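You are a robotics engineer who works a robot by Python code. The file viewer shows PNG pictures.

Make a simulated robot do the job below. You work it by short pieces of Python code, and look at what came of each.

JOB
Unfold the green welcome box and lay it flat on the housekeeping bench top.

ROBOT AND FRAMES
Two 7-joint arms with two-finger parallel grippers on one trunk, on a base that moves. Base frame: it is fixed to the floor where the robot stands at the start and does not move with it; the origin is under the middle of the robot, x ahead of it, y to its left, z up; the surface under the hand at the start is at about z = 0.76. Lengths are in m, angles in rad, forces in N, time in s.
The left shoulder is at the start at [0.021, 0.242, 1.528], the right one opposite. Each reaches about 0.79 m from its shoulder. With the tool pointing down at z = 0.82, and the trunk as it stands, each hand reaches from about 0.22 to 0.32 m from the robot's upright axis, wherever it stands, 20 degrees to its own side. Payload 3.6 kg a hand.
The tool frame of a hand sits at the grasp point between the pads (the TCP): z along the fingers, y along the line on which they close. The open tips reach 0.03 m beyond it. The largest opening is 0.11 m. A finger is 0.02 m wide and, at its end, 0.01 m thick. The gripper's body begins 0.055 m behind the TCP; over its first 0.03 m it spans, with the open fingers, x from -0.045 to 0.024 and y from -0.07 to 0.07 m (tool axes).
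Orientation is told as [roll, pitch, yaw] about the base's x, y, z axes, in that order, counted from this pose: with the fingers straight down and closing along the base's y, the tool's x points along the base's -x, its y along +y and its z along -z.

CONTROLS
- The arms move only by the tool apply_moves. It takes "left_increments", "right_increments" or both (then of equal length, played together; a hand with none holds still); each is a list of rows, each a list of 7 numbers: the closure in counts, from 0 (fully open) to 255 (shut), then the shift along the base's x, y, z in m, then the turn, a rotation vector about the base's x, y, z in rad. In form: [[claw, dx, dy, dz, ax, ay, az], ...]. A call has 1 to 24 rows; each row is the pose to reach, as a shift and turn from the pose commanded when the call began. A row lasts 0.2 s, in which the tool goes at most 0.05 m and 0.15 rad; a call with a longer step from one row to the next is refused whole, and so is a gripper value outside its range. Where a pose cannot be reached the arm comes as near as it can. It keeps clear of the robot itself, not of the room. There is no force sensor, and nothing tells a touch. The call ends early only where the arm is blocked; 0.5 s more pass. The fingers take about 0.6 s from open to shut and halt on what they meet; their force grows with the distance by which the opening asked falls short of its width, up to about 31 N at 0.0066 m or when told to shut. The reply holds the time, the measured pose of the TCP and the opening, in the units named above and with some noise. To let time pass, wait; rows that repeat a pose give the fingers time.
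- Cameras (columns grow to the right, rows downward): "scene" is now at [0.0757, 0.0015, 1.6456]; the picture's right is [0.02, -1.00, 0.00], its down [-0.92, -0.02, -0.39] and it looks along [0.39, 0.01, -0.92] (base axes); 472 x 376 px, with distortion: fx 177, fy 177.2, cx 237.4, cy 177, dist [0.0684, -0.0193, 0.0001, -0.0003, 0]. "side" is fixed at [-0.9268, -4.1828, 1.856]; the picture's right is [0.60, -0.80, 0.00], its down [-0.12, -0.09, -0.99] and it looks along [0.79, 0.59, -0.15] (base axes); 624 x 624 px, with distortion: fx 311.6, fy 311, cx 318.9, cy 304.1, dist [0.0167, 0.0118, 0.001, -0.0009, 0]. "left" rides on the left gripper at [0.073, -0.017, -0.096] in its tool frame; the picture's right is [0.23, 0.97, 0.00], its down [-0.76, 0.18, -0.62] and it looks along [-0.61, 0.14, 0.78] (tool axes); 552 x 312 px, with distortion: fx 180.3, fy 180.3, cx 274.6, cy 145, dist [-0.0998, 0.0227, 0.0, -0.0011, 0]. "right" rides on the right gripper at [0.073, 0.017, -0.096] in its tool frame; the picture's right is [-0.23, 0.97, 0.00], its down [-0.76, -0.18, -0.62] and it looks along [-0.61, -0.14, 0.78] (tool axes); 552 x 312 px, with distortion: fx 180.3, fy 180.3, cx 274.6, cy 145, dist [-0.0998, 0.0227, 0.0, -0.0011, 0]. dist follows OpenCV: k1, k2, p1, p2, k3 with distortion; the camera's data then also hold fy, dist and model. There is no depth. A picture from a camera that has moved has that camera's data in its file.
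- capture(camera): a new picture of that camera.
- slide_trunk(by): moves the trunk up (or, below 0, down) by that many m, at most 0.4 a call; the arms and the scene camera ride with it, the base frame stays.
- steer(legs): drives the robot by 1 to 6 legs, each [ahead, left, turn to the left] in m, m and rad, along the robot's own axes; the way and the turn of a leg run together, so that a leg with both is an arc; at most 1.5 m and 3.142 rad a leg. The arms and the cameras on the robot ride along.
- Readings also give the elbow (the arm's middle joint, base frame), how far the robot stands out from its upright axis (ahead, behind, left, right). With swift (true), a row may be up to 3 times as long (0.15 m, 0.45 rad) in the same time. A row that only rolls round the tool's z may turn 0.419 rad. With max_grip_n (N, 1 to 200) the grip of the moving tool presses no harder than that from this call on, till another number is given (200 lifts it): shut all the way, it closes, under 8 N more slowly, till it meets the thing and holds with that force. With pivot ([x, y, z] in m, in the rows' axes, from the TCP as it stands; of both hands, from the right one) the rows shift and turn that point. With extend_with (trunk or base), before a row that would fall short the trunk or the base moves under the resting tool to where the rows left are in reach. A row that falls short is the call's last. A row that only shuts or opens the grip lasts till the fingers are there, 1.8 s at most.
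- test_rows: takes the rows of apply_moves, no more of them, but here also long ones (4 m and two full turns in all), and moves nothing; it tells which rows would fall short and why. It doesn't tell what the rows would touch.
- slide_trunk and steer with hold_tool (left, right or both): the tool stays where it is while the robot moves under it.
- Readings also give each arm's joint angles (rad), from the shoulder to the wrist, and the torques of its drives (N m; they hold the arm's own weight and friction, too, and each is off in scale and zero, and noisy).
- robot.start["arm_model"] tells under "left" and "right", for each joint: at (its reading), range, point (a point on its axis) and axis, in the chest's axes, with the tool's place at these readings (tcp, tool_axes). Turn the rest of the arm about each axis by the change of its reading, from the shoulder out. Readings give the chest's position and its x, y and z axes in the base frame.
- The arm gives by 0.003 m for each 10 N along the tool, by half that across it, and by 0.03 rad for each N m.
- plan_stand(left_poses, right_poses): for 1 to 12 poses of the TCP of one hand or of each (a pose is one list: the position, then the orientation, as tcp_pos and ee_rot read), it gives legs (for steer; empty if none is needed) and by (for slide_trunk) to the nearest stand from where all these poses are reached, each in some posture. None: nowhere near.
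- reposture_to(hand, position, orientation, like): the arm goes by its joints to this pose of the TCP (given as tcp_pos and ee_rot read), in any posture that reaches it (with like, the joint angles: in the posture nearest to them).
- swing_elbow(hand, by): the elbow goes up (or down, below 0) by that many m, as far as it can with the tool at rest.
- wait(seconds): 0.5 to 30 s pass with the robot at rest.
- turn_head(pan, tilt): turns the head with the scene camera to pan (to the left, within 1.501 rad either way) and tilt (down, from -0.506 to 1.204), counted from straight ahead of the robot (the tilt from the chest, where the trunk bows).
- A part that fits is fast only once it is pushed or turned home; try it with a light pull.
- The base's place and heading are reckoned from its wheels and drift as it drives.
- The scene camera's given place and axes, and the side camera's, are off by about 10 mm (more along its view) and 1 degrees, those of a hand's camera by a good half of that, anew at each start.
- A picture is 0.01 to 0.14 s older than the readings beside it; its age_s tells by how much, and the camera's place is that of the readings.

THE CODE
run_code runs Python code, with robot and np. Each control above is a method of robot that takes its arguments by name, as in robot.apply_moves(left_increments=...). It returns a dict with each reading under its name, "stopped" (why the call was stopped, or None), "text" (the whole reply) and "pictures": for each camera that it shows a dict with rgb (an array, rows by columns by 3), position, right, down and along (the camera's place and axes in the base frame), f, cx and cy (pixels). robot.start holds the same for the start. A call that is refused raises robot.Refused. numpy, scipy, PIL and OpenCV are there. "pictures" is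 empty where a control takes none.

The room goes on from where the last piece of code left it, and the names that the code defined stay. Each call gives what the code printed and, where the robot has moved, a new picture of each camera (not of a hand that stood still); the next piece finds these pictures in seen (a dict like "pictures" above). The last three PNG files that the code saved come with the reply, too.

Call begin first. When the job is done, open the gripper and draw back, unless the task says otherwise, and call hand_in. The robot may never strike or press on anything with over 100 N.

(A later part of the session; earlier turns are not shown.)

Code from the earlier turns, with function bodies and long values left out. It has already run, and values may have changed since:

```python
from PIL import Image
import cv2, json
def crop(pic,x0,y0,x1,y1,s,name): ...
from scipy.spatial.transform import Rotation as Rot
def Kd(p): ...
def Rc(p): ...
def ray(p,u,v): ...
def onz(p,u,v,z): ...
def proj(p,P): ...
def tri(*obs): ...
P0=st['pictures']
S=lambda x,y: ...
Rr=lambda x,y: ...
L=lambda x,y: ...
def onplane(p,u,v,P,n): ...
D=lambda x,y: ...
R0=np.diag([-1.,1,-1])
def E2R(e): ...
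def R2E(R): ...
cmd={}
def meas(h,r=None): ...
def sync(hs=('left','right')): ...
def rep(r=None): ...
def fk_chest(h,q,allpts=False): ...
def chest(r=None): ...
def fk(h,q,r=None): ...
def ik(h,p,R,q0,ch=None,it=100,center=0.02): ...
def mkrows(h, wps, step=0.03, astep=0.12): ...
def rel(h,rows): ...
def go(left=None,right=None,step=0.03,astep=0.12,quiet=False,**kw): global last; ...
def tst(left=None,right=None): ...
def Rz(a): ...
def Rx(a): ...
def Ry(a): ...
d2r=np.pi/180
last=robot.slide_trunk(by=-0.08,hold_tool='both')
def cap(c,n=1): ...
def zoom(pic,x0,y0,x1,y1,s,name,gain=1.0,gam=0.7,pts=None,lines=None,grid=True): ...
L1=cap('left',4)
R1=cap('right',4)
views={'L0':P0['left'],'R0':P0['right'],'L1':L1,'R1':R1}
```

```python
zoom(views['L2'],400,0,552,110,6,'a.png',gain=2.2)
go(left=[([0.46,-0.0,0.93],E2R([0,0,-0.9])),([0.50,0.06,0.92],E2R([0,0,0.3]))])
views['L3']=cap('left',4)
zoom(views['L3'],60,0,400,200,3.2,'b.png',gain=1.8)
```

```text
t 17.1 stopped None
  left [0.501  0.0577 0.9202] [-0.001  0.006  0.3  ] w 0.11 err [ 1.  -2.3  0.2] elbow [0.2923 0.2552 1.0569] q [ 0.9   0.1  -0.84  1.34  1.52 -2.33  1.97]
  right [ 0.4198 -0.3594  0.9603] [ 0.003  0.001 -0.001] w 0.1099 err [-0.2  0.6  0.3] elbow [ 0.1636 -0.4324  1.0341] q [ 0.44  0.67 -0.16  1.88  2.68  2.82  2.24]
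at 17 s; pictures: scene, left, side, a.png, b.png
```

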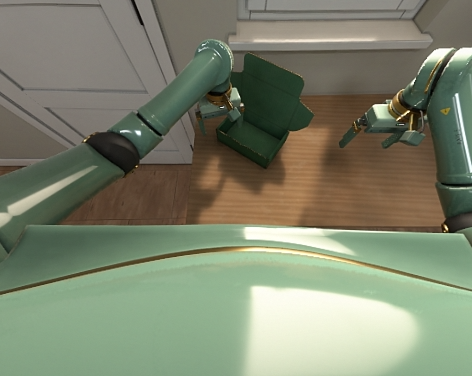

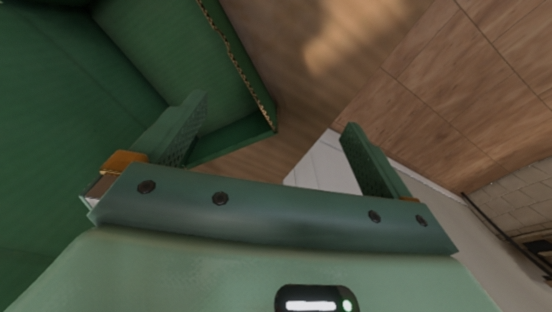

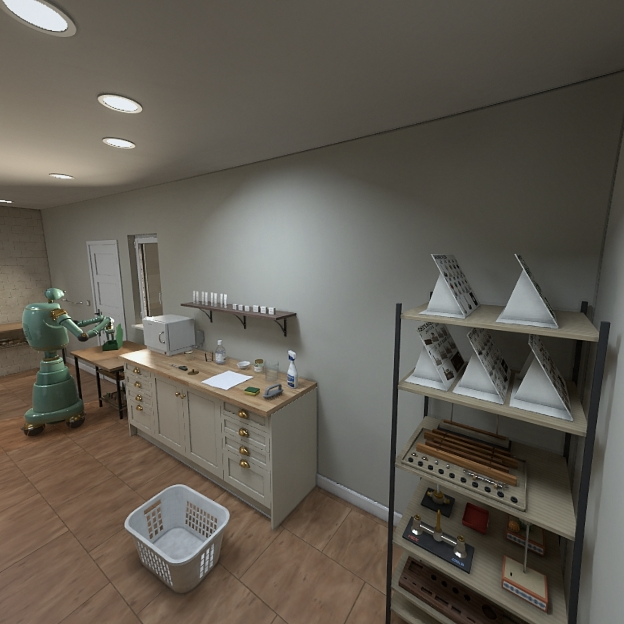

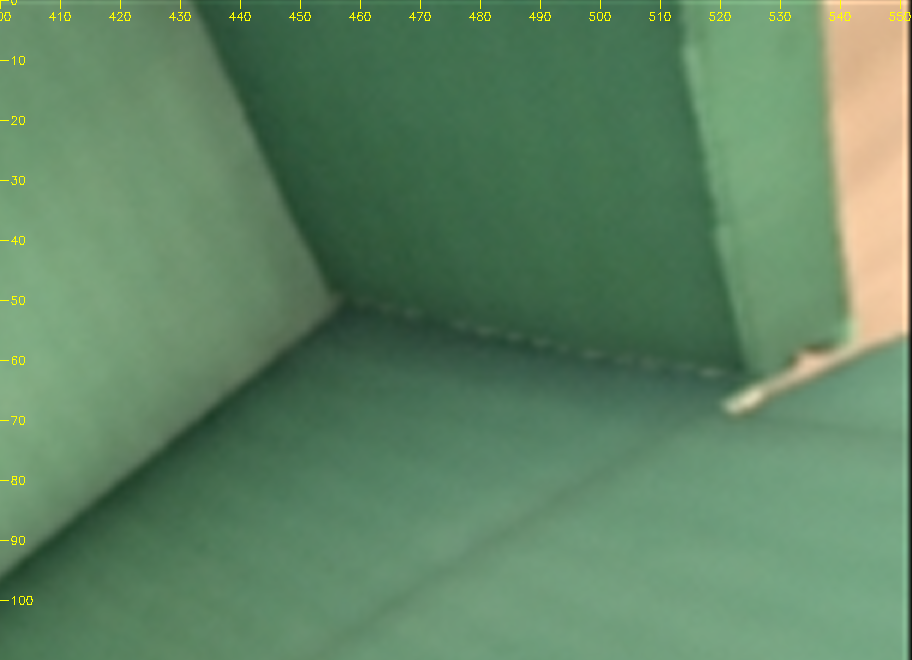

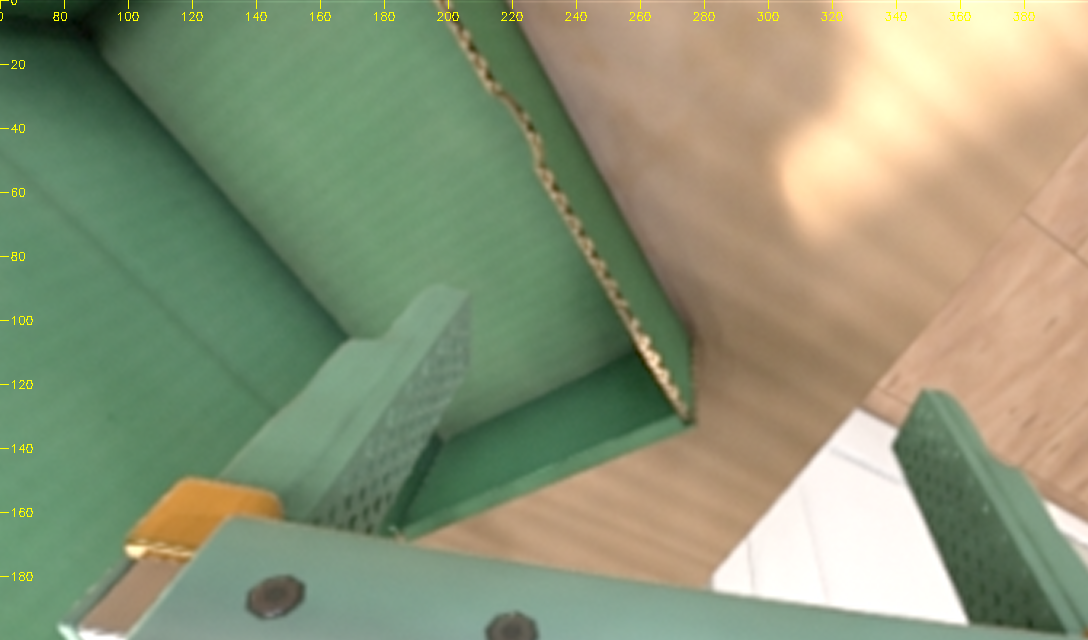

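```python
from scipy.optimize import least_squares
views['S0']=P0['scene']; views['S1']=cap('scene',4)
zoom(views['S1'],200,45,330,180,7,'a.png',gain=1.6)
# box frame: u to the back, v to the left, origin on the bench at the centre
def boxpts(b):
    cx,cy,yaw,W,Dp,H,z0=b[:7];t=0.003;sp=b[7]
    loc={'TFR':(-Dp/2,-W/2,H),'TFL':(-Dp/2,W/2,H),'BFR':(-Dp/2,-W/2,0.001),'BFL':(-Dp/2,W/2,0.001),
     'TBR':(Dp/2-t,-W/2,H),'TBL':(Dp/2-t,W/2,H),'BBR':(Dp/2,-W/2,0.001),'BBL':(Dp/2,W/2,0.001),
     'IBL':(Dp/2-t,W/2-sp,t),'IBR':(Dp/2-t,-W/2+sp,t),'IFL':(-Dp/2+t,W/2-sp,t),'IFR':(-Dp/2+t,-W/2+sp,t),'TIBL':(Dp/2-t,W/2-sp,H)}
    return {k:np.array([cx,cy,z0])+Rz(yaw)@np.array(v) for k,v in loc.items()}
obs=[('L1','TFR',170.5,42),('L1','TFL',363.5,90),('L1','BFR',191,35),('L1','BFL',344,71),('L1','TBL',319,169),('L1','IBL',309.5,144.5),
('R1','BFR',434,34.5),('R1','TFR',475.5,41),('R1','BBR',374.5,114),('R1','TBR',390.5,136),('R1','IBL',451.5,145.5),('R1','IFL',521,91),('R1','TIBL',475,167),
('L2','TFR',240.5,137),('L2','BFR',246.5,110),('L2','IBR',326,153.5),('L2','IBL',456.5,50),('L2','TBL',542,57),('L2','TIBL',524.5,62),
('L3','TFL',277,132),('L3','BFL',276,104),('L3','IBR',89,12),
('L0','TFR',*L(225,128)[1:]),('L0','BFR',*L(378,113)[1:]),('L0','BFL',*L(800,422)[1:]),('L0','TFL',*L(733,470)[1:]),('L0','IBR',*L(348,338)[1:]),('L0','TBR',*L(193,365)[1:]),
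('R0','TFL',*Rr(663,339)[1:]),('R0','BFR',*Rr(284,130)[1:]),('R0','TFR',*Rr(345,172)[1:]),('R0','IBL',*Rr(408,455)[1:]),('R0','BBR',*Rr(137,360)[1:]),
('S0','TFL',*S(220,465)[1:]),('S0','BFR',*S(472,661)[1:]),('S0','BFL',*S(225,508)[1:]),('S0','TBR',*S(588,478)[1:]),('S0','TBL',*S(335,332)[1:])]
def corr(p,c):
    q=dict(p);R=Rc(p);q['position']=np.array(p['position'])+R@c[:3];R2=R@Rot.from_rotvec(c[3:]).as_matrix()
    q['right'],q['down'],q['along']=R2.T;return q
def res(x,obs=obs):
    bp=boxpts(x[:8]);cs={'L':x[8:14],'R':x[14:20],'S':x[20:26]};r=[]
    for vn,k,u,v in obs: r+=list(proj(corr(views[vn],cs[vn[0]]),bp[k])[0]-[u,v])
    pr=np.r_[x[8:20]/np.tile([.004]*3+[.008]*3,2),x[20:26]/([.008]*3+[.015]*3),(x[6]-0.76)/0.005]
    return np.r_[r,pr]
sol=least_squares(res,np.r_[0.54,-0.04,-0.58,0.225,0.14,0.07,0.76,0.01,np.zeros(18)],loss='soft_l1')
x=sol.x;print(x[:8]);print(x[8:].reshape(3,6))
r=res(x)
for i,o in enumerate(obs):print(o[:2],np.round(r[2*i:2*i+2],1),end='; ')
```

```text
[ 0.5481 -0.051  -0.5706  0.2297  0.1497  0.0706  0.7592  0.0089]
[[-0.0023  0.001   0.0055 -0.0027  0.0036 -0.0035]
 [ 0.0072  0.0008 -0.0034  0.0019 -0.0044 -0.0081]
 [ 0.0022 -0.0029  0.0016  0.0094  0.0088 -0.0069]]
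('L1', 'TFR') [-0.6  1.8]; ('L1', 'TFL') [-0.7 -1.3]; ('L1', 'BFR') [2.1 0.3]; ('L1', 'BFL') [1.1 1. ]; ('L1', 'TBL') [0.6 0.3]; ('L1', 'IBL') [-0.7 -0.6]; ('R1', 'BFR') [0.2 0.2]; ('R1', 'TFR') [0.6 0.5]; ('R1', 'BBR') [-0.2  1.3]; ('R1', 'TBR') [ 3.1 -0.8]; ('R1', 'IBL') [-1.7  0.2]; ('R1', 'IFL') [ 0.  -3.3]; ('R1', 'TIBL') [-0.4 -0.1]; ('L2', 'TFR') [-0.1  0.3]; ('L2', 'BFR') [ 1.4 -2.9]; ('L2', 'IBR') [-0.6  1.3]; ('L2', 'IBL') [-0.4 -0.2]; ('L2', 'TBL') [-0.1 -4.4]; ('L2', 'TIBL') [-0.2  0.8]; ('L3', 'TFL') [0.1 0.3]; ('L3', 'BFL') [0.6 2.6]; ('L3', 'IBR') [-4.9 -1.6]; ('L0', 'TFR') [-0.2 -0.5]; ('L0', 'BFR') [0.6 0.2]; ('L0', 'BFL') [ 0.4 -0.9]; ('L0', 'TFL') [0.9 0.1]; ('L0', 'IBR') [-0.3  0.2]; ('L0', 'TBR') [0.7 0.4]; ('R0', 'TFL') [ 0.7 -0.6]; ('R0', 'BFR') [-0.8  0.4]; ('R0', 'TFR') [-0.  -0.2]; ('R0', 'IBL') [-1.5  0.2]; ('R0', 'BBR') [0.1 0.4]; ('S0', 'TFL') [0.4 0.1]; ('S0', 'BFR') [ 0.1 -0.2]; ('S0', 'BFL') [0.6 0.2]; ('S0', 'TBR') [-0.4 -0.3]; ('S0', 'TBL') [-0.4 -0. ];
at 17 s; pictures: a.png
```

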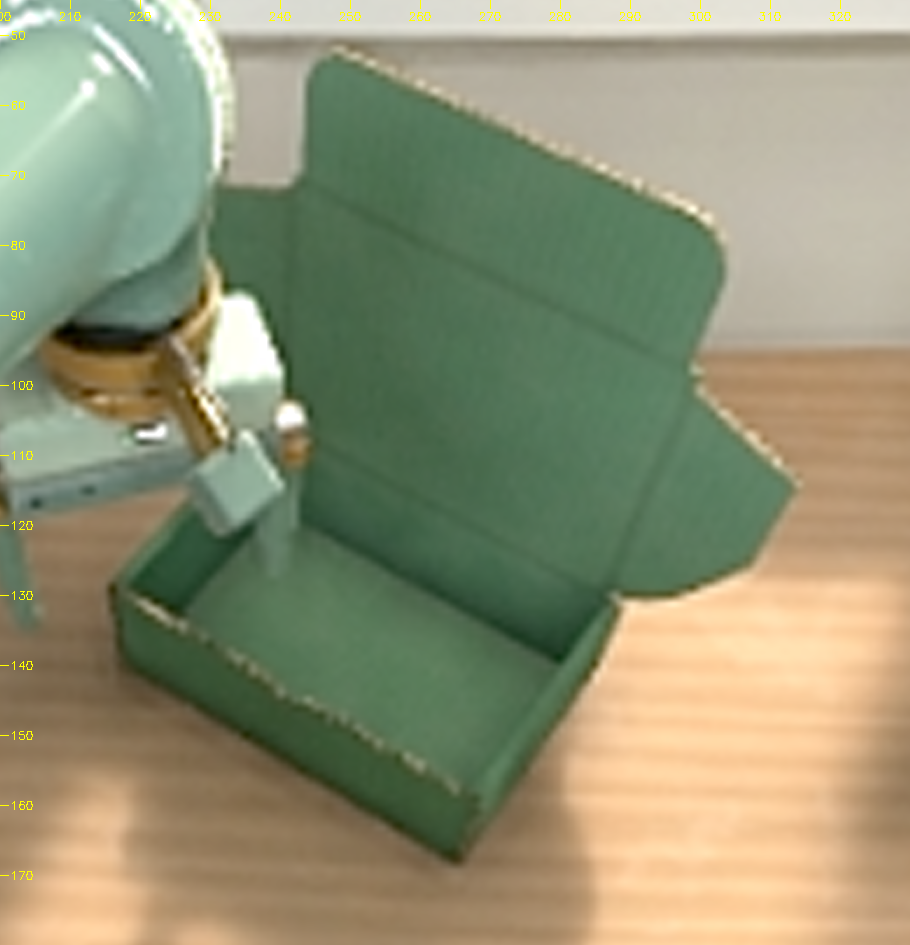

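```python
CAL={'left':x[8:14].copy(),'right':x[14:20].copy(),'scene':x[20:26].copy(),'side':np.zeros(6)}
BOX=x[:8].copy()
def cc(c,n=3): return corr(cap(c,n),CAL[c])
Sx=corr(views['S1'],CAL['scene'])
print('bench', [onz(Sx,u,v,0.76) for u,v in [(198,96),(330,94),(186,222)]])
print('L3 corner',onz(corr(views['L3'],CAL['left']),327,127.5,0.76), 'L1',onz(corr(views['L1'],CAL['left']),401,161,0.76))
L2c=corr(views['L2'],CAL['left']);print('front edge',onz(L2c,48,0,.76),onz(L2c,127,150,.76))
R0c=corr(views['R0'],CAL['right']);print('right',onz(R0c,38,54,.76),onz(R0c,155,2,.76))
go(left=[([0.42,0.2,0.96],E2R([0,0,-0.6]))],right=[([0.42,-0.28,0.96],E2R([0,0,0]))])
last=robot.steer(legs=[[0,-0.2,0]]);sync();print(last['text'])
```

```text
bench [array([0.7847, 0.1895, 0.76  ]), array([ 0.8127, -0.4196,  0.76  ]), array([0.214 , 0.1682, 0.76  ])]
L3 corner [0.5365 0.1783 0.76  ] L1 [0.7894 0.1906 0.76  ]
front edge [ 0.2166 -0.0051  0.76  ] [ 0.2164 -0.2059  0.76  ]
right [ 0.2396 -0.7953  0.76  ] [ 0.2268 -0.4889  0.76  ]
t 19.2 stopped None
  left [0.4205 0.1979 0.9637] [ 0.    -0.001 -0.604] w 0.11 err [ 0.5 -2.1  3.7] elbow [0.2369 0.4109 1.0774] q [ 0.81  0.64 -0.84  1.96  1.94 -2.44  1.3 ]
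  right [ 0.4176 -0.28    0.9587] [ 0.005  0.002 -0.001] w 0.1099 err [-2.4  0.  -1.3] elbow [ 0.1862 -0.4078  1.0308] q [ 0.52  0.6  -0.37  1.96  2.63  2.88  2.42]
time: 21.0
left_tcp_pos: [0.4218, 0.0024, 0.9623]
left_ee_rot: [-0.001, -0.001, -0.601]
left_grip_width: 0.11
left_joint angles: [0.815, 0.642, -0.84, 1.95, 1.934, -2.443, 1.3]
left_joint torques: [12.66, 2.41, 5.43, 3.56, 0.04, 0.17, -0.02]
left_elbow: [0.2439, 0.2146, 1.0737]
right_tcp_pos: [0.4194, -0.4778, 0.9592]
right_ee_rot: [0.003, 0.002, 0.001]
right_grip_width: 0.1099
right_joint angles: [0.522, 0.6, -0.37, 1.958, 2.628, 2.876, 2.419]
right_joint torques: [11.37, 5.16, 4.13, 4.63, -0.08, 0.13, 0.08]
right_elbow: [0.1875, -0.6092, 1.0302]
trunk travel left (down, up): [-0.374, 0.389]
robot x, y, heading: [-0.0007, -0.1991, 0.004]
stands out: [0.477, 0.277, 0.487, 0.484]
chest position: [0.0344, -0.1966, 1.2585]
chest axes: [[0.9959, 0.0012, -0.0899], [-0.0013, 1.0, -0.001], [0.0899, 0.0011, 0.9959]]
head pan, tilt: [0.021, 1.175]
at 21 s; pictures: scene, right, left, side
```

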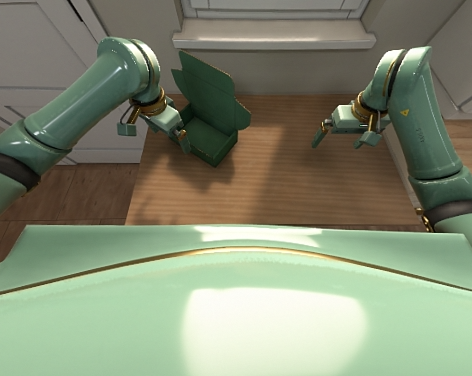

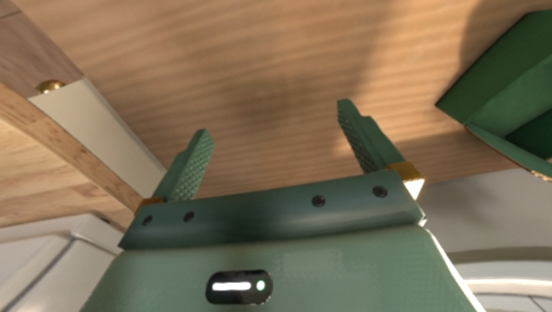

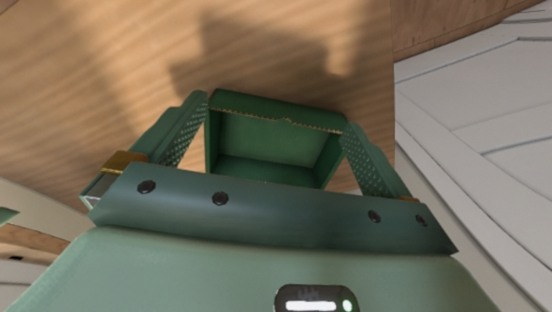

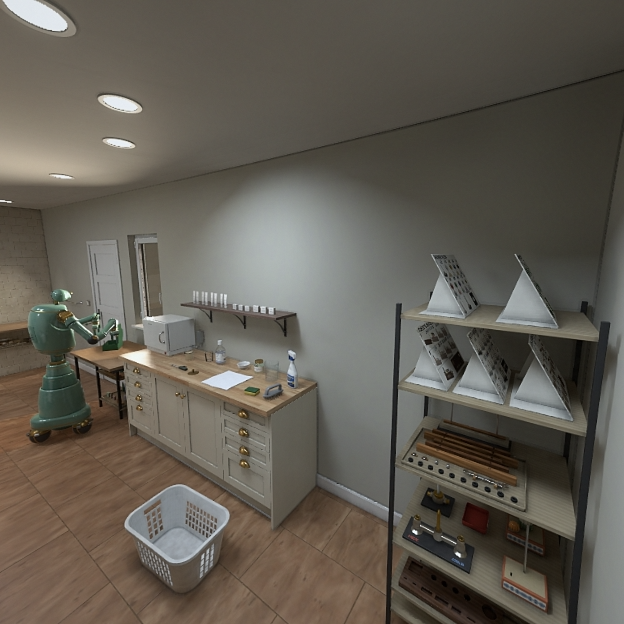

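```python
def BP(u,v,z,b=None):
    b=BOX if b is None else b
    return np.array([b[0],b[1],b[6]])+Rz(b[2])@np.array([u,v,z])
def boxlines(b=None):
    b=BOX if b is None else b
    p=boxpts(b);return [(p[a],p[c]) for a,c in [('TFR','TFL'),('TFL','TBL'),('TBR','TFR'),('BFR','BFL'),('BFR','TFR'),('BFL','TFL'),('IBL','IBR'),('IBL','IFL'),('IBR','IFR'),('BFR','BBR'),('BFL','BBL'),('TIBL','IBL')]]
Rg=E2R([0,0,BOX[2]-np.pi/2])
pg=BP(-0.0735,0.0,0.075)
print(pg,ik('left',pg,Rg,last['left_joint angles']),ik('left',[0.33,-0.2,0.835],E2R([0,0,0.04-np.pi/2]),last['left_joint angles']))
go(left=[(pg+[0,0,0.05],Rg,150)])
Lc=cc('left');zoom(Lc,130,0,480,200,3,'a.png',gain=1.6,lines=boxlines())
```

```text
[ 0.4862 -0.0113  0.8342] (array([ 0.8413,  0.4825, -1.0372,  1.4136,  1.4487, -1.8466, -0.8087]), np.float64(2.9893669801409083e-16), np.float64(2.19395881419166e-16)) (array([ 0.9113,  0.2199, -1.5138,  1.7201,  1.4441, -1.9031,  0.5606]), np.float64(8.323170878826153e-17), np.float64(2.5235748937193905e-16))
t 24.2 stopped None
  left [ 0.4867 -0.0118  0.8848] [ 0.    -0.001 -2.144] w 0.0451 err [ 0.5 -0.5  0.6] elbow [0.2448 0.1394 1.031 ] q [ 0.71  0.37 -0.68  1.53  1.48 -2.27 -0.7 ]
  right [ 0.4202 -0.4774  0.9595] [0.003 0.001 0.001] w 0.1099 err [0.8 0.4 0.3] elbow [ 0.1894 -0.6032  1.0291] q [ 0.52  0.6  -0.37  1.96  2.63  2.88  2.42]
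at 24 s; pictures: scene, left, side, a.png
```

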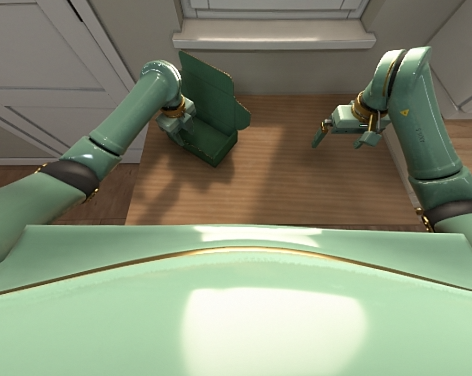

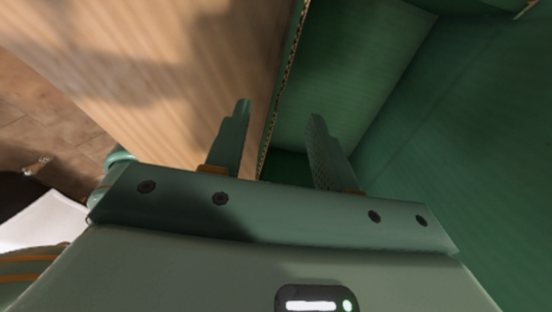

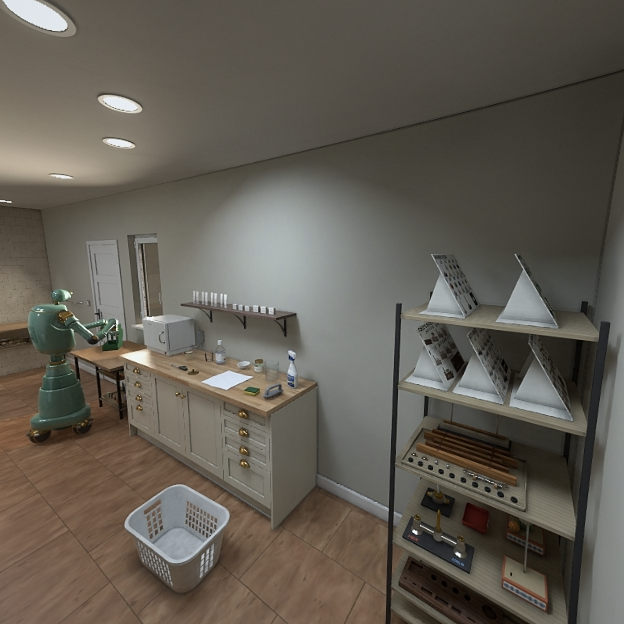

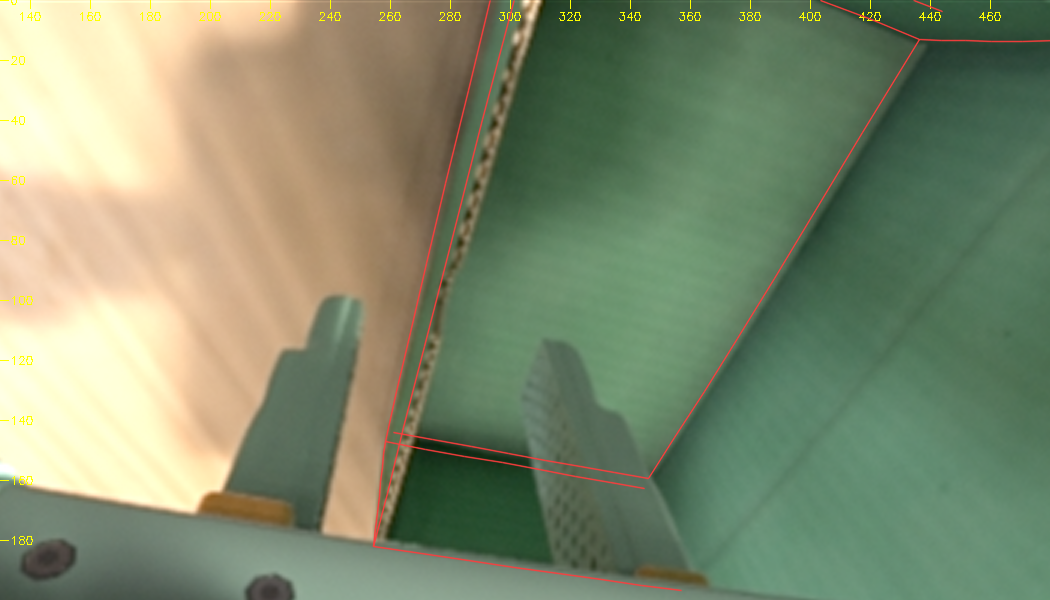

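```python
pg=BP(-0.072,0.0,0.068)
go(left=[(pg,Rg,150)],step=0.02,quiet=True)
go(left=[(None,None,255)],max_grip_n=15)
print(last['left_grip_width'])
YAW=0.04
pe=np.array([0.405,-0.2,0])+Rz(YAW)@np.array([-0.072,0,0]);pe[2]=pg[2]
Re=E2R([0,0,YAW-np.pi/2])
go(left=[(pg+[0,0,0.004],Rg),(pe+[0,0,0.004],Re),(pe,Re)],step=0.015,astep=0.05)
```

```text
t 28.2 stopped None
  left [ 0.4877 -0.0139  0.8268] [ 0.     0.001 -2.144] w 0.0029 err [ 0.2 -1.8 -0.4] elbow [0.2336 0.1302 1.0185] q [ 0.66  0.33 -0.7   1.38  1.27 -2.03 -0.89]
  right [ 0.4202 -0.4774  0.9595] [0.003 0.002 0.001] w 0.1099 err [0.8 0.4 0.3] elbow [ 0.1894 -0.6032  1.0291] q [ 0.52  0.6  -0.37  1.96  2.63  2.88  2.42]
0.0029
t 32.4 stopped None
  left [ 0.3319 -0.2049  0.8283] [ 0.002  0.001 -1.533] w 0.0029 err [-1.2 -2.   1.1] elbow [0.1558 0.0192 0.9625] q [ 0.36 -0.01 -0.88  1.68  1.09 -2.36  0.28]
  right [ 0.4203 -0.4774  0.9595] [0.003 0.002 0.001] w 0.1099 err [0.9 0.4 0.3] elbow [ 0.1894 -0.6032  1.0291] q [ 0.52  0.6  -0.37  1.96  2.63  2.88  2.42]
at 32 s; pictures: scene, left, side
```

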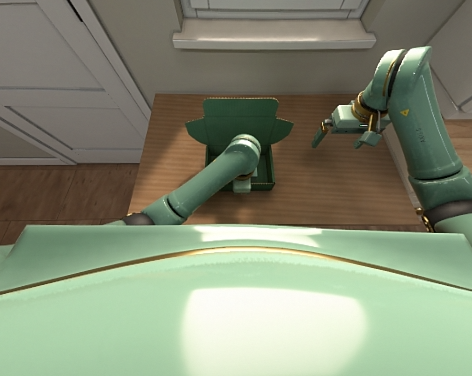

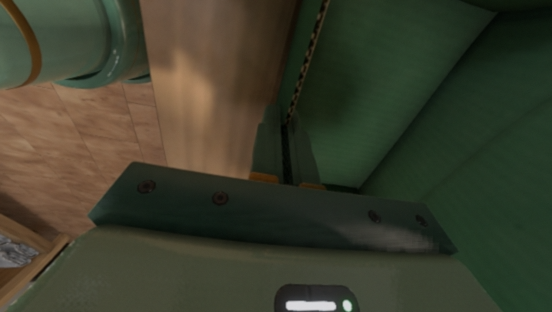

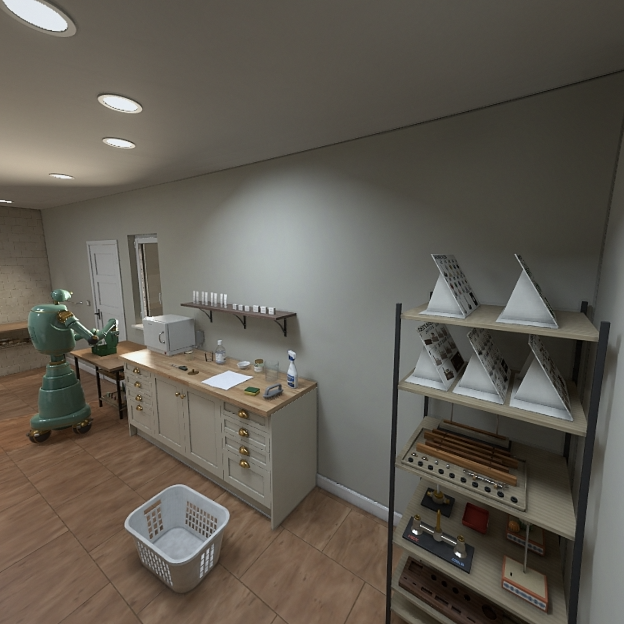

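```python
BOX[:3]=[0.405,-0.2,YAW]
go(left=[(None,None,170)],max_grip_n=200,quiet=True)
go(left=[(cmd['left'][0]+[0,0,0.07],None),(BP(-0.02,0.11,0.14),E2R([0,0,YAW]))],right=[(BP(-0.02,-0.11,0.14),E2R([0,0,YAW]),170)])
Lc=cc('left');Rc_=cc('right');views['L4']=cap('left',3);views['R4']=cap('right',3)
zoom(Lc,0,0,340,200,3,'a.png',gain=1.6,lines=boxlines())
zoom(Rc_,212,0,552,200,3,'b.png',gain=1.6,lines=boxlines())
```

```text
t 36.8 stopped None
  left [ 0.3785 -0.0924  0.8985] [0.    0.004 0.045] w 0.0368 err [-2.1 -1.5 -0.7] elbow [0.2368 0.1509 1.0284] q [ 0.72  0.43 -1.01  1.92  1.66 -2.35  2.04]
  right [ 0.3884 -0.311   0.8984] [-0.003  0.     0.037] w 0.037 err [-1.  -0.3 -0.8] elbow [ 0.1904 -0.492   0.9815] q [ 0.47  0.22 -0.65  1.9   2.36  2.79  2.66]
at 37 s; pictures: scene, right, left, side, a.png, b.png
```

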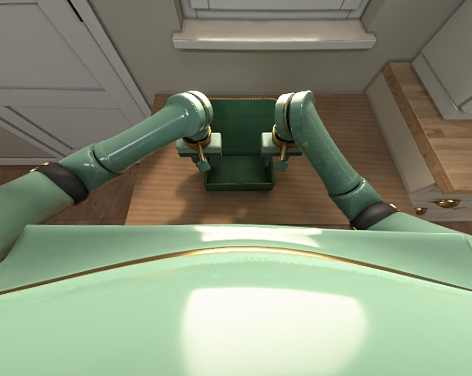

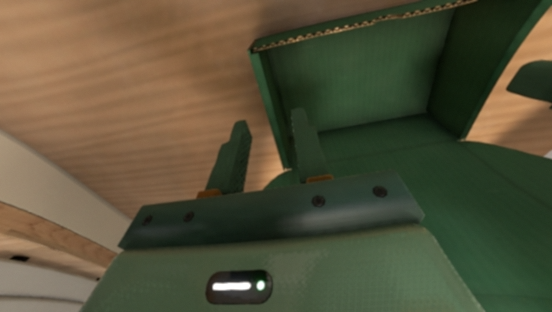

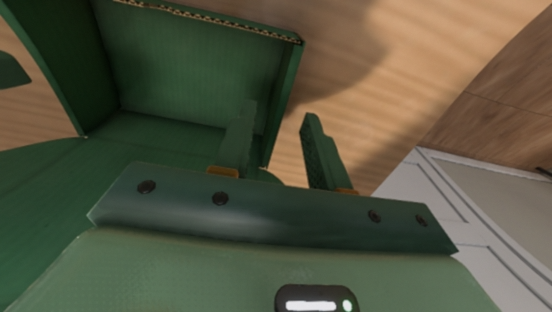

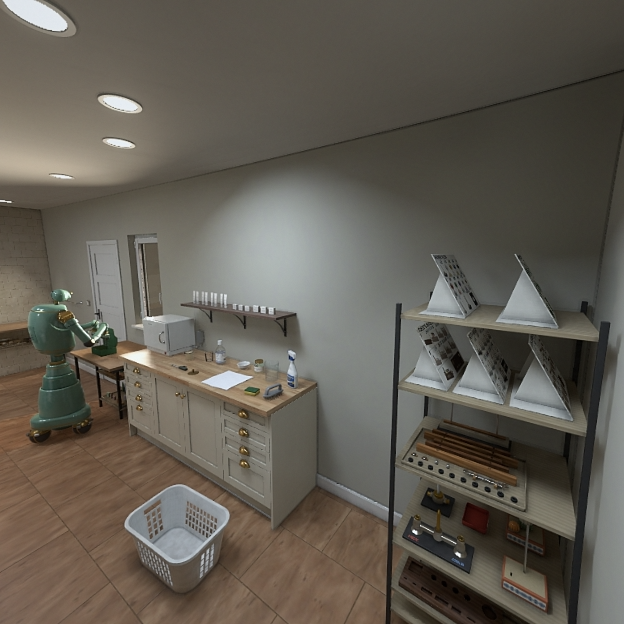

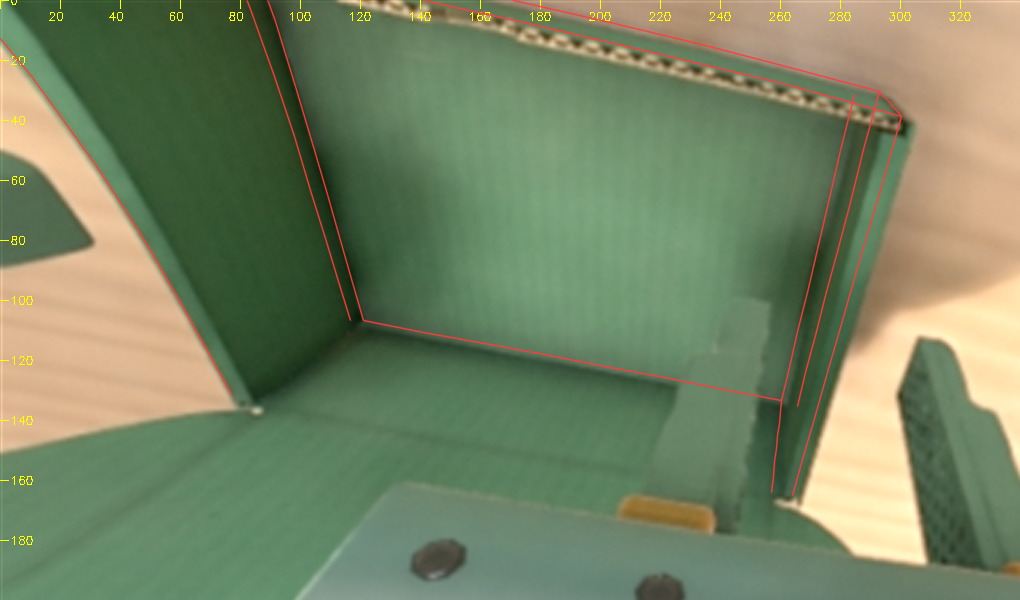

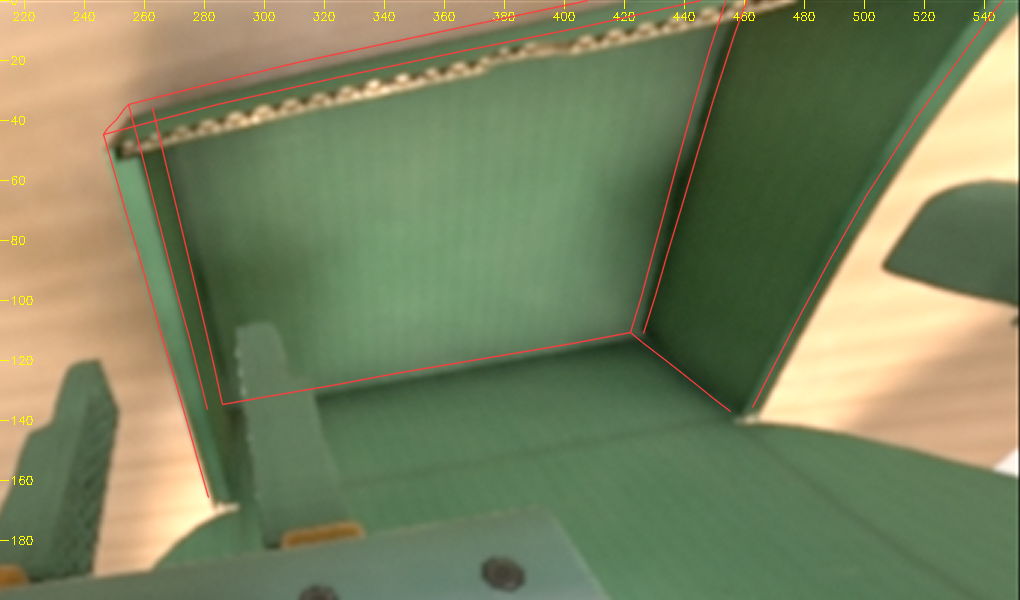

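```python
obs2=[('L4','TFL',304.5,41),('L4','TBL',266.5,167),('L4','IBR',119.5,109.5),('L4','TBR',78,135),('L4','IBL',261.5,135),
('R4','TFR',247.5,49),('R4','TBR',283,168),('R4','IBL',425,113.5),('R4','TBL',465,138.5),('R4','IBR',286,137)]
def boxpts(b):
    cx,cy,yaw,W,Dp,H,z0=b[:7];t=0.003;sp=b[7]
    loc={'TFR':(-Dp/2,-W/2,H),'TFL':(-Dp/2,W/2,H),'BFR':(-Dp/2,-W/2+.001,0.001),'BFL':(-Dp/2,W/2-.001,0.001),
     'TBR':(Dp/2-.001,-W/2,H),'TBL':(Dp/2-.001,W/2,H),'BBR':(Dp/2,-W/2+.001,0.001),'BBL':(Dp/2,W/2-.001,0.001),
     'IBL':(Dp/2-t,W/2-sp,t),'IBR':(Dp/2-t,-W/2+sp,t),'IFL':(-Dp/2+t,W/2-sp,t),'IFR':(-Dp/2+t,-W/2+sp,t),'TIBL':(Dp/2-t,W/2-sp,H)}
    return {k:np.array([cx,cy,z0])+Rz(yaw)@np.array(v) for k,v in loc.items()}
def res2(y):
    r=list(res(y[:26]));b=y[:8].copy();b[:3]=y[26:29];bp=boxpts(b);cs={'L':y[8:14],'R':y[14:20]}
    for vn,k,u,v in obs2: r+=list(proj(corr(views[vn],cs[vn[0]]),bp[k])[0]-[u,v])
    return np.array(r)
sol=least_squares(res2,np.r_[x,BOX[:3]],loss='soft_l1');y=sol.x
print(y[:8],y[26:]);print(y[8:26].reshape(3,6));print(np.round(res2(y)[-20:],1))
BOX=y[:8].copy();BOX[:3]=y[26:]
CAL.update(left=y[8:14].copy(),right=y[14:20].copy(),scene=y[20:26].copy())
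zoom(corr(views['R4'],CAL['right']),220,30,320,180,7,'a.png',gain=1.8)
zoom(corr(views['L4'],CAL['left']),240,20,340,180,7,'b.png',gain=1.8)
for a in (0,30,60,75):
    R=Rz(YAW)@Rx(a*d2r)@R0
    print(a,ik('right',BP(-0.01,-0.11,0.07)-R[:,2]*0.028,R,last['right_joint angles']))
```

```text
[ 0.5476 -0.0519 -0.5745  0.2321  0.1493  0.0698  0.76    0.0091] [ 0.4068 -0.1991  0.0416]
[[-0.0032  0.0019  0.0052 -0.0005  0.0033 -0.0015]
 [ 0.0057 -0.0008 -0.0027  0.0009 -0.0023 -0.005 ]
 [ 0.0023 -0.0027  0.0005  0.01    0.0097 -0.0052]]
[-1.6  0.4 -0.4  0.   2.5 -1.1  1.3 -1.1  0.6 -0.3  0.2 -0.3 -0.1  1.
 -0.8 -1.2 -0.8 -0.2  1.1 -0.1]
0 (array([ 0.2432, -0.243 , -0.196 ,  1.7633,  1.8888,  2.5599,  2.2226]), np.float64(1.3877787807814457e-16), np.float64(2.720625949866356e-16))
30 (array([ 0.2371, -0.2544,  0.1705,  1.7634,  2.3859,  2.5414,  2.0489]), np.float64(6.206335383118183e-17), np.float64(5.947617632925627e-16))
60 (array([ 0.3342, -0.2721,  0.5524,  1.4831,  2.5789,  2.7345,  1.6597]), np.float64(2.482534153247273e-16), np.float64(3.4716705411777313e-16))
75 (array([ 0.3925, -0.224 ,  0.6738,  1.2419,  2.6521,  2.8355,  1.4797]), np.float64(7.850462293418876e-17), np.float64(3.3998671855980073e-16))
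at 37 s; pictures: a.png, b.png
```

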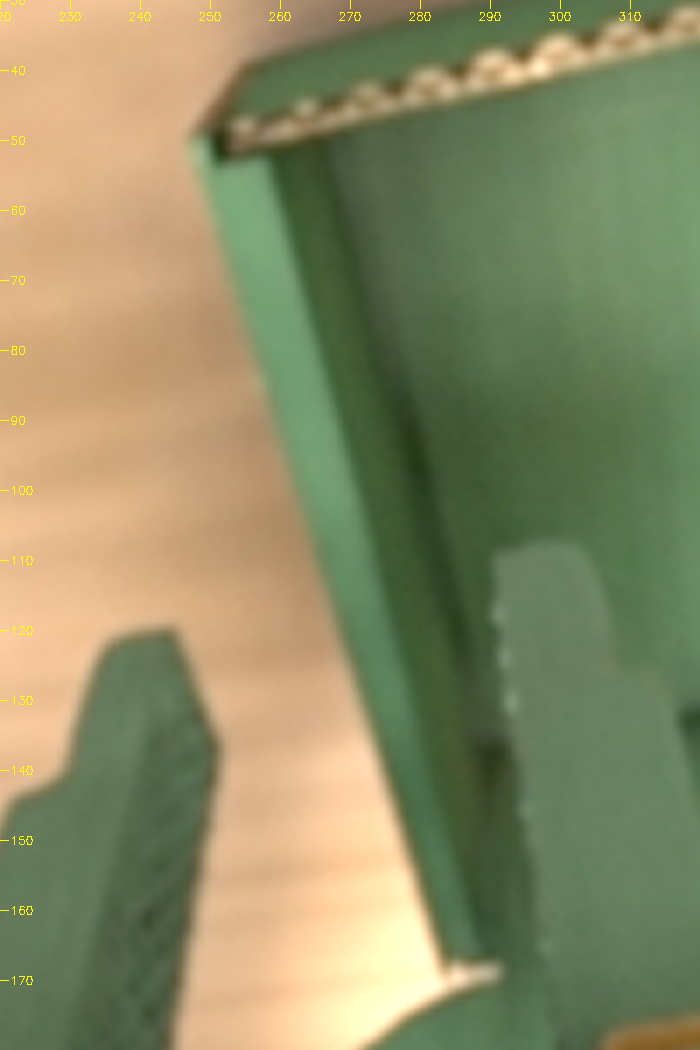

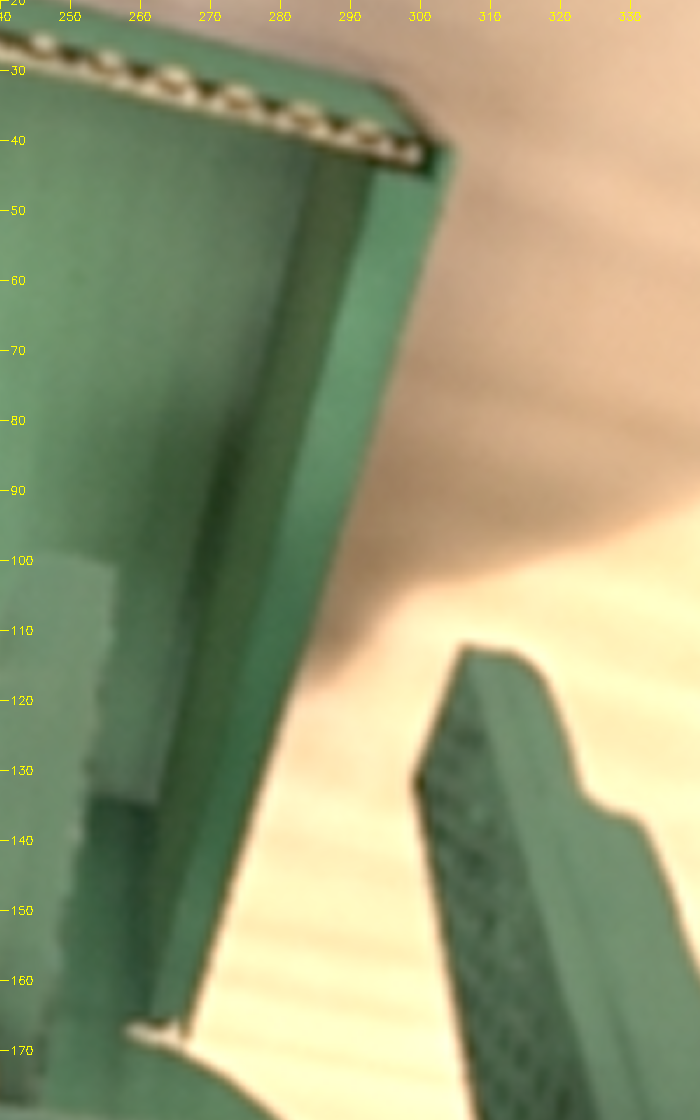

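```python
def toB(p,b=None):
    b=BOX if b is None else b
    return Rz(b[2]).T@(np.array(p)-np.array([b[0],b[1],b[6]]))
def RB(roll=0,pitch=0,yaw=0): return Rz(BOX[2])@Rot.from_euler('xyz',np.array([roll,pitch,yaw])*d2r).as_matrix()@R0
def tip(h,r=None):
    p,R=meas(h,r);return toB(p+R[:,2]*0.03)
def T(u,v,z,R,g=None,n=1,yoff=0.):
    # pose that puts the fingertips' end (offset yoff along the tool's y) at the box point u,v,z
    return (BP(u,v,z)-R[:,2]*0.03-R[:,1]*yoff,R,g,n)
def W2G(w): return float(np.clip(255*(1-w/0.11),0,255))
go(left=[T(-0.01,0.1125,0.04,RB())],right=[T(-0.005,-0.1115,0.085,RB(),255)],step=0.02,quiet=True)
print(tip('left'),tip('right'))
go(left=[(None,None,255)],max_grip_n=20);print(tip('left'))
for z in np.arange(0.077,0.0649,-0.001):
    go(right=[T(-0.005,-0.1115,z,RB())],quiet=True)
    t=tip('right');print(round(z,4),t,np.round((t[2]-z)*1000,1),np.array(last['right_joint torques']))
    if t[2]-z>0.002:break
```

```text
[-0.0124  0.1122  0.0396] [-0.0061 -0.1121  0.0864]
t 39.6 stopped None
  left [ 0.3899 -0.0873  0.8299] [-0.001  0.001  0.038] w 0.0091 err [-2.2 -0.2 -0.1] elbow [0.2108 0.1408 1.0088] q [ 0.6   0.39 -0.98  1.73  1.35 -2.1   1.72]
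  right [ 0.4051 -0.3111  0.8764] [-0.003  0.     0.037] w 0.0 err [-1.3 -0.4  1.4] elbow [ 0.1798 -0.4696  0.976 ] q [ 0.44  0.15 -0.58  1.79  2.38  2.63  2.67]
[-0.0122  0.1123  0.0399]
0.077 [-0.0068 -0.112   0.0768] -0.2 [10.01 -1.87  2.09  6.36 -0.08  0.03  0.08]
0.076 [-0.0049 -0.1115  0.0761] 0.1 [10.13 -1.95  2.33  6.6   0.04 -0.04  0.05]
0.075 [-0.0045 -0.1114  0.0758] 0.8 [ 9.81 -2.14  2.23  5.95  0.08 -0.01  0.04]
0.074 [-0.0045 -0.1107  0.0742] 0.2 [10.77 -1.22  1.99  6.25  0.04  0.11  0.02]
0.073 [-0.0048 -0.1108  0.073 ] 0.0 [10.01 -2.24  1.99  6.25 -0.05  0.02  0.08]
0.072 [-0.0046 -0.1108  0.0727] 0.7 [ 9.9  -2.19  2.31  5.99  0.02 -0.02  0.05]
0.071 [-0.0041 -0.1099  0.0715] 0.5 [ 9.89 -1.43  1.5   5.44  0.11  0.24  0.04]
0.07 [-0.0041 -0.1101  0.0715] 1.5 [ 7.65 -2.15  1.43  5.41  0.25  0.35  0.12]
0.069 [-0.004  -0.1098  0.0713] 2.3 [ 6.65 -1.3   0.93  3.61  0.18  0.31  0.06]
at 44 s; pictures: scene, right, left, side
```

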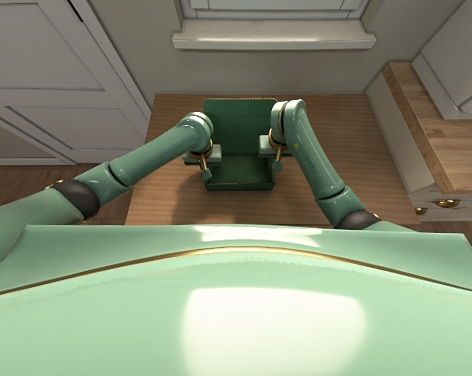

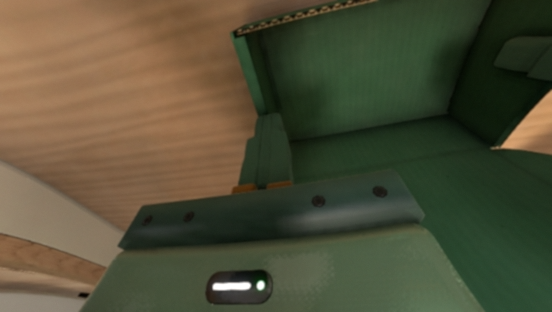

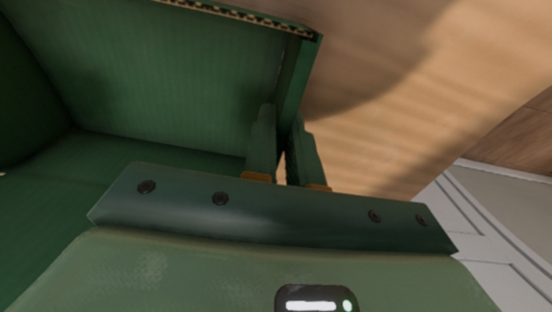

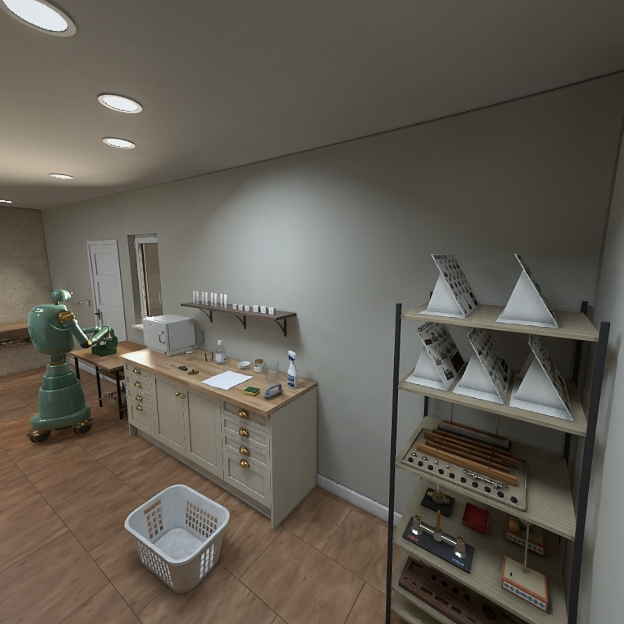

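```python
go(right=[T(-0.005,-0.1115,0.078,RB()),(None,None,W2G(0.025),2)],quiet=True)
go(right=[T(-0.005,-0.1115,0.0675,RB(),None,2)],quiet=True);print(tip('right'))
go(right=[(None,None,255)],max_grip_n=200,quiet=True);print(tip('right'),last['right_grip_width'],last['right_joint torques'])
def roll_pose(h,a,u,piv,rel,g=None,n=1):
    # tips' centre = pivot + rotated offset; a in degrees, positive leans the hand outward
    s=1 if h=='right' else -1
    o=Rx(s*a*d2r)@np.array([0,s*rel[0],rel[1]])
    return T(u,piv[0]+o[1],piv[1]+o[2],RB(s*a),g,n)
def stat(h):
    p,R=meas(h);e=(p+R[:,2]*.03)-(cmd[h][0]+cmd[h][1][:,2]*.03)
    print(h,'tip',tip(h),'err',np.round(Rz(BOX[2]).T@e*1000,1),'rot',np.round(R2E(Rz(BOX[2]).T@R)/d2r,1),'w',last[h+'_grip_width'],'tq',np.array(last[h+'_joint torques']))
for a in (5,10,15,20):
    go(right=[roll_pose('right',a,-0.005,(-0.1145-a*0.0001,0.070),(0.003,-0.0025),None,2)],quiet=True);stat('right')
Lc=cc('left');zoom(Lc,0,0,200,190,4,'a.png',gain=2.5)
Rc_=cc('right');zoom(Rc_,200,0,400,190,4,'b.png',gain=2)
```

```text
[-0.0054 -0.1103  0.0679]
[-0.0032 -0.1125  0.068 ] 0.0089 [10.12, -3.59, 0.5, 6.15, 0.71, 0.6, 0.0]
right tip [-0.004  -0.1111  0.0679] err [1.  0.7 0.2] rot [ 4.6 -0.2 -0.1] w 0.0088 tq [ 8.25 -2.78  0.25  6.38  0.59  0.63  0.02]
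right tip [-0.0039 -0.1121  0.069 ] err [1.1 0.1 0.9] rot [ 9.8 -0.3 -0.3] w 0.0083 tq [ 9.23 -3.18 -0.76  6.01  0.69  0.58  0.02]
right tip [-0.0042 -0.1119  0.0688] err [0.8 0.6 0.4] rot [14.6 -0.1 -0.3] w 0.0074 tq [ 7.88 -3.67 -0.35  6.18  0.87  0.61  0.08]
right tip [-0.0041 -0.1136  0.0713] err [ 0.9 -0.8  2.7] rot [20.  -0.5 -0.3] w 0.0 tq [ 5.05 -2.   -0.74  3.88  0.36  0.3   0.01]
at 49 s; pictures: scene, right, side, a.png, b.png
```

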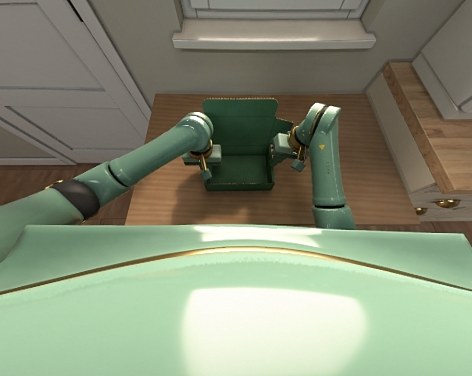

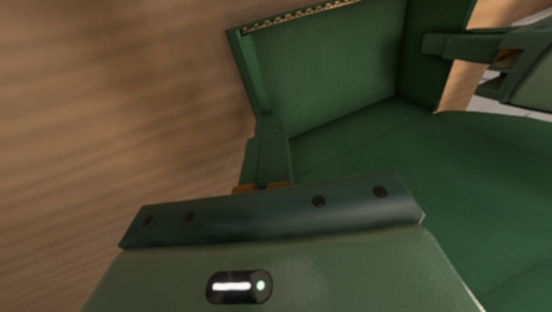

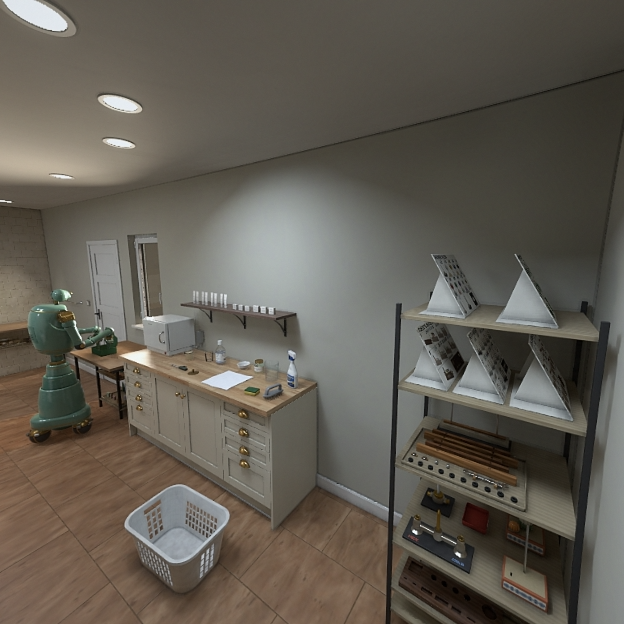

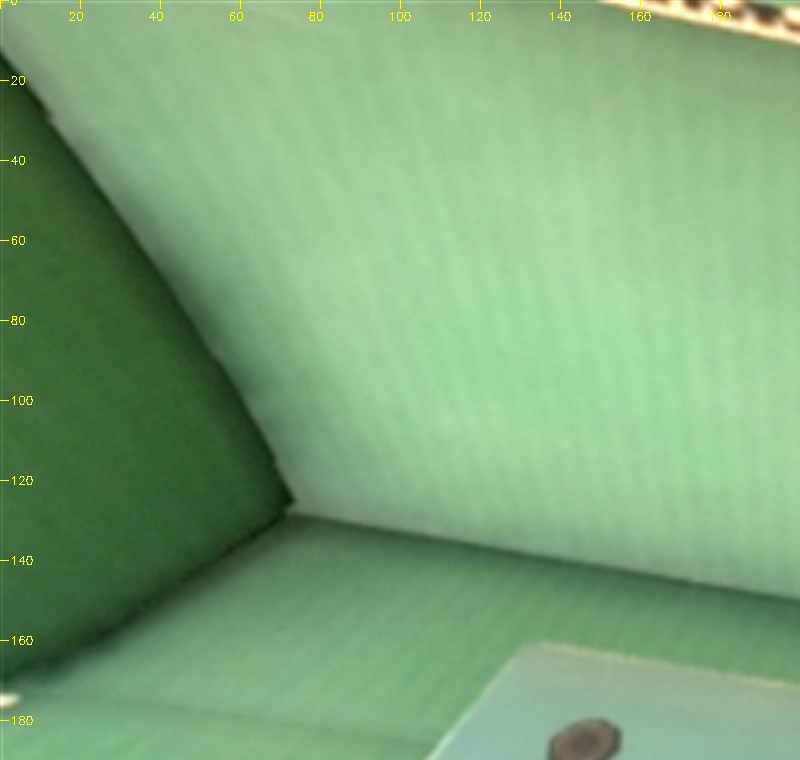

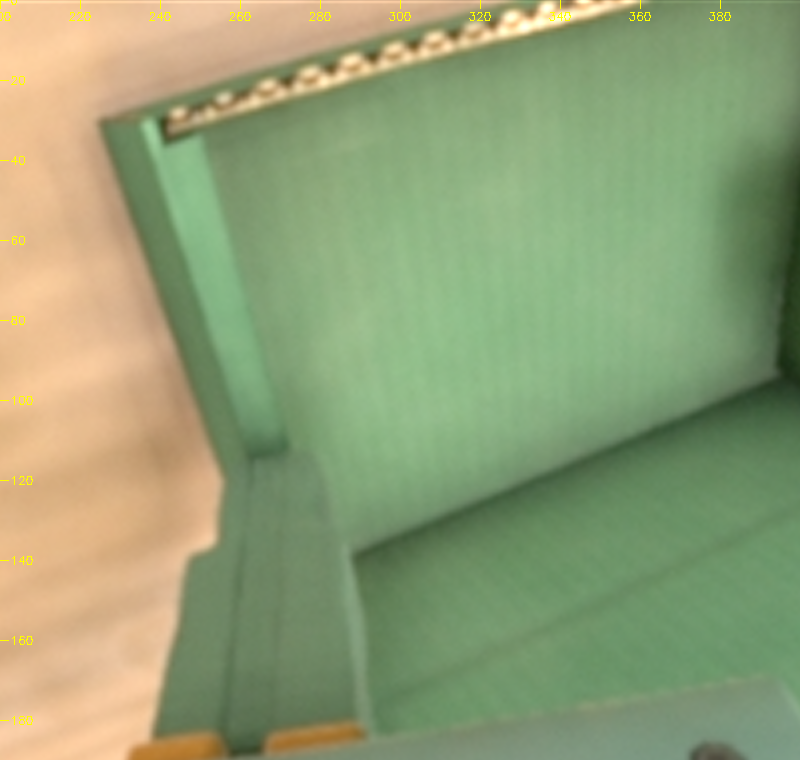

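```python
go(right=[T(-0.005,-0.125,0.10,RB(15))],quiet=True)
Lc=cc('left',8);zoom(Lc,0,0,100,140,8,'a.png',gain=3)
for uv in [(12,29),(53,88),(68.5,116),(73.5,125.5),(71,128)]: print(uv,toB(onz(Lc,*uv,0.763)))
Rc_=cc('right',8);zoom(Rc_,330,0,480,150,7,'b.png',gain=3)
```

```text
(12, 29) [-0.0238 -0.1095  0.003 ]
(53, 88) [ 0.0236 -0.1089  0.003 ]
(68.5, 116) [ 0.056  -0.1098  0.003 ]
(73.5, 125.5) [ 0.0688 -0.1102  0.003 ]
(71, 128) [ 0.0734 -0.115   0.003 ]
at 50 s; pictures: scene, right, side, a.png, b.png
```

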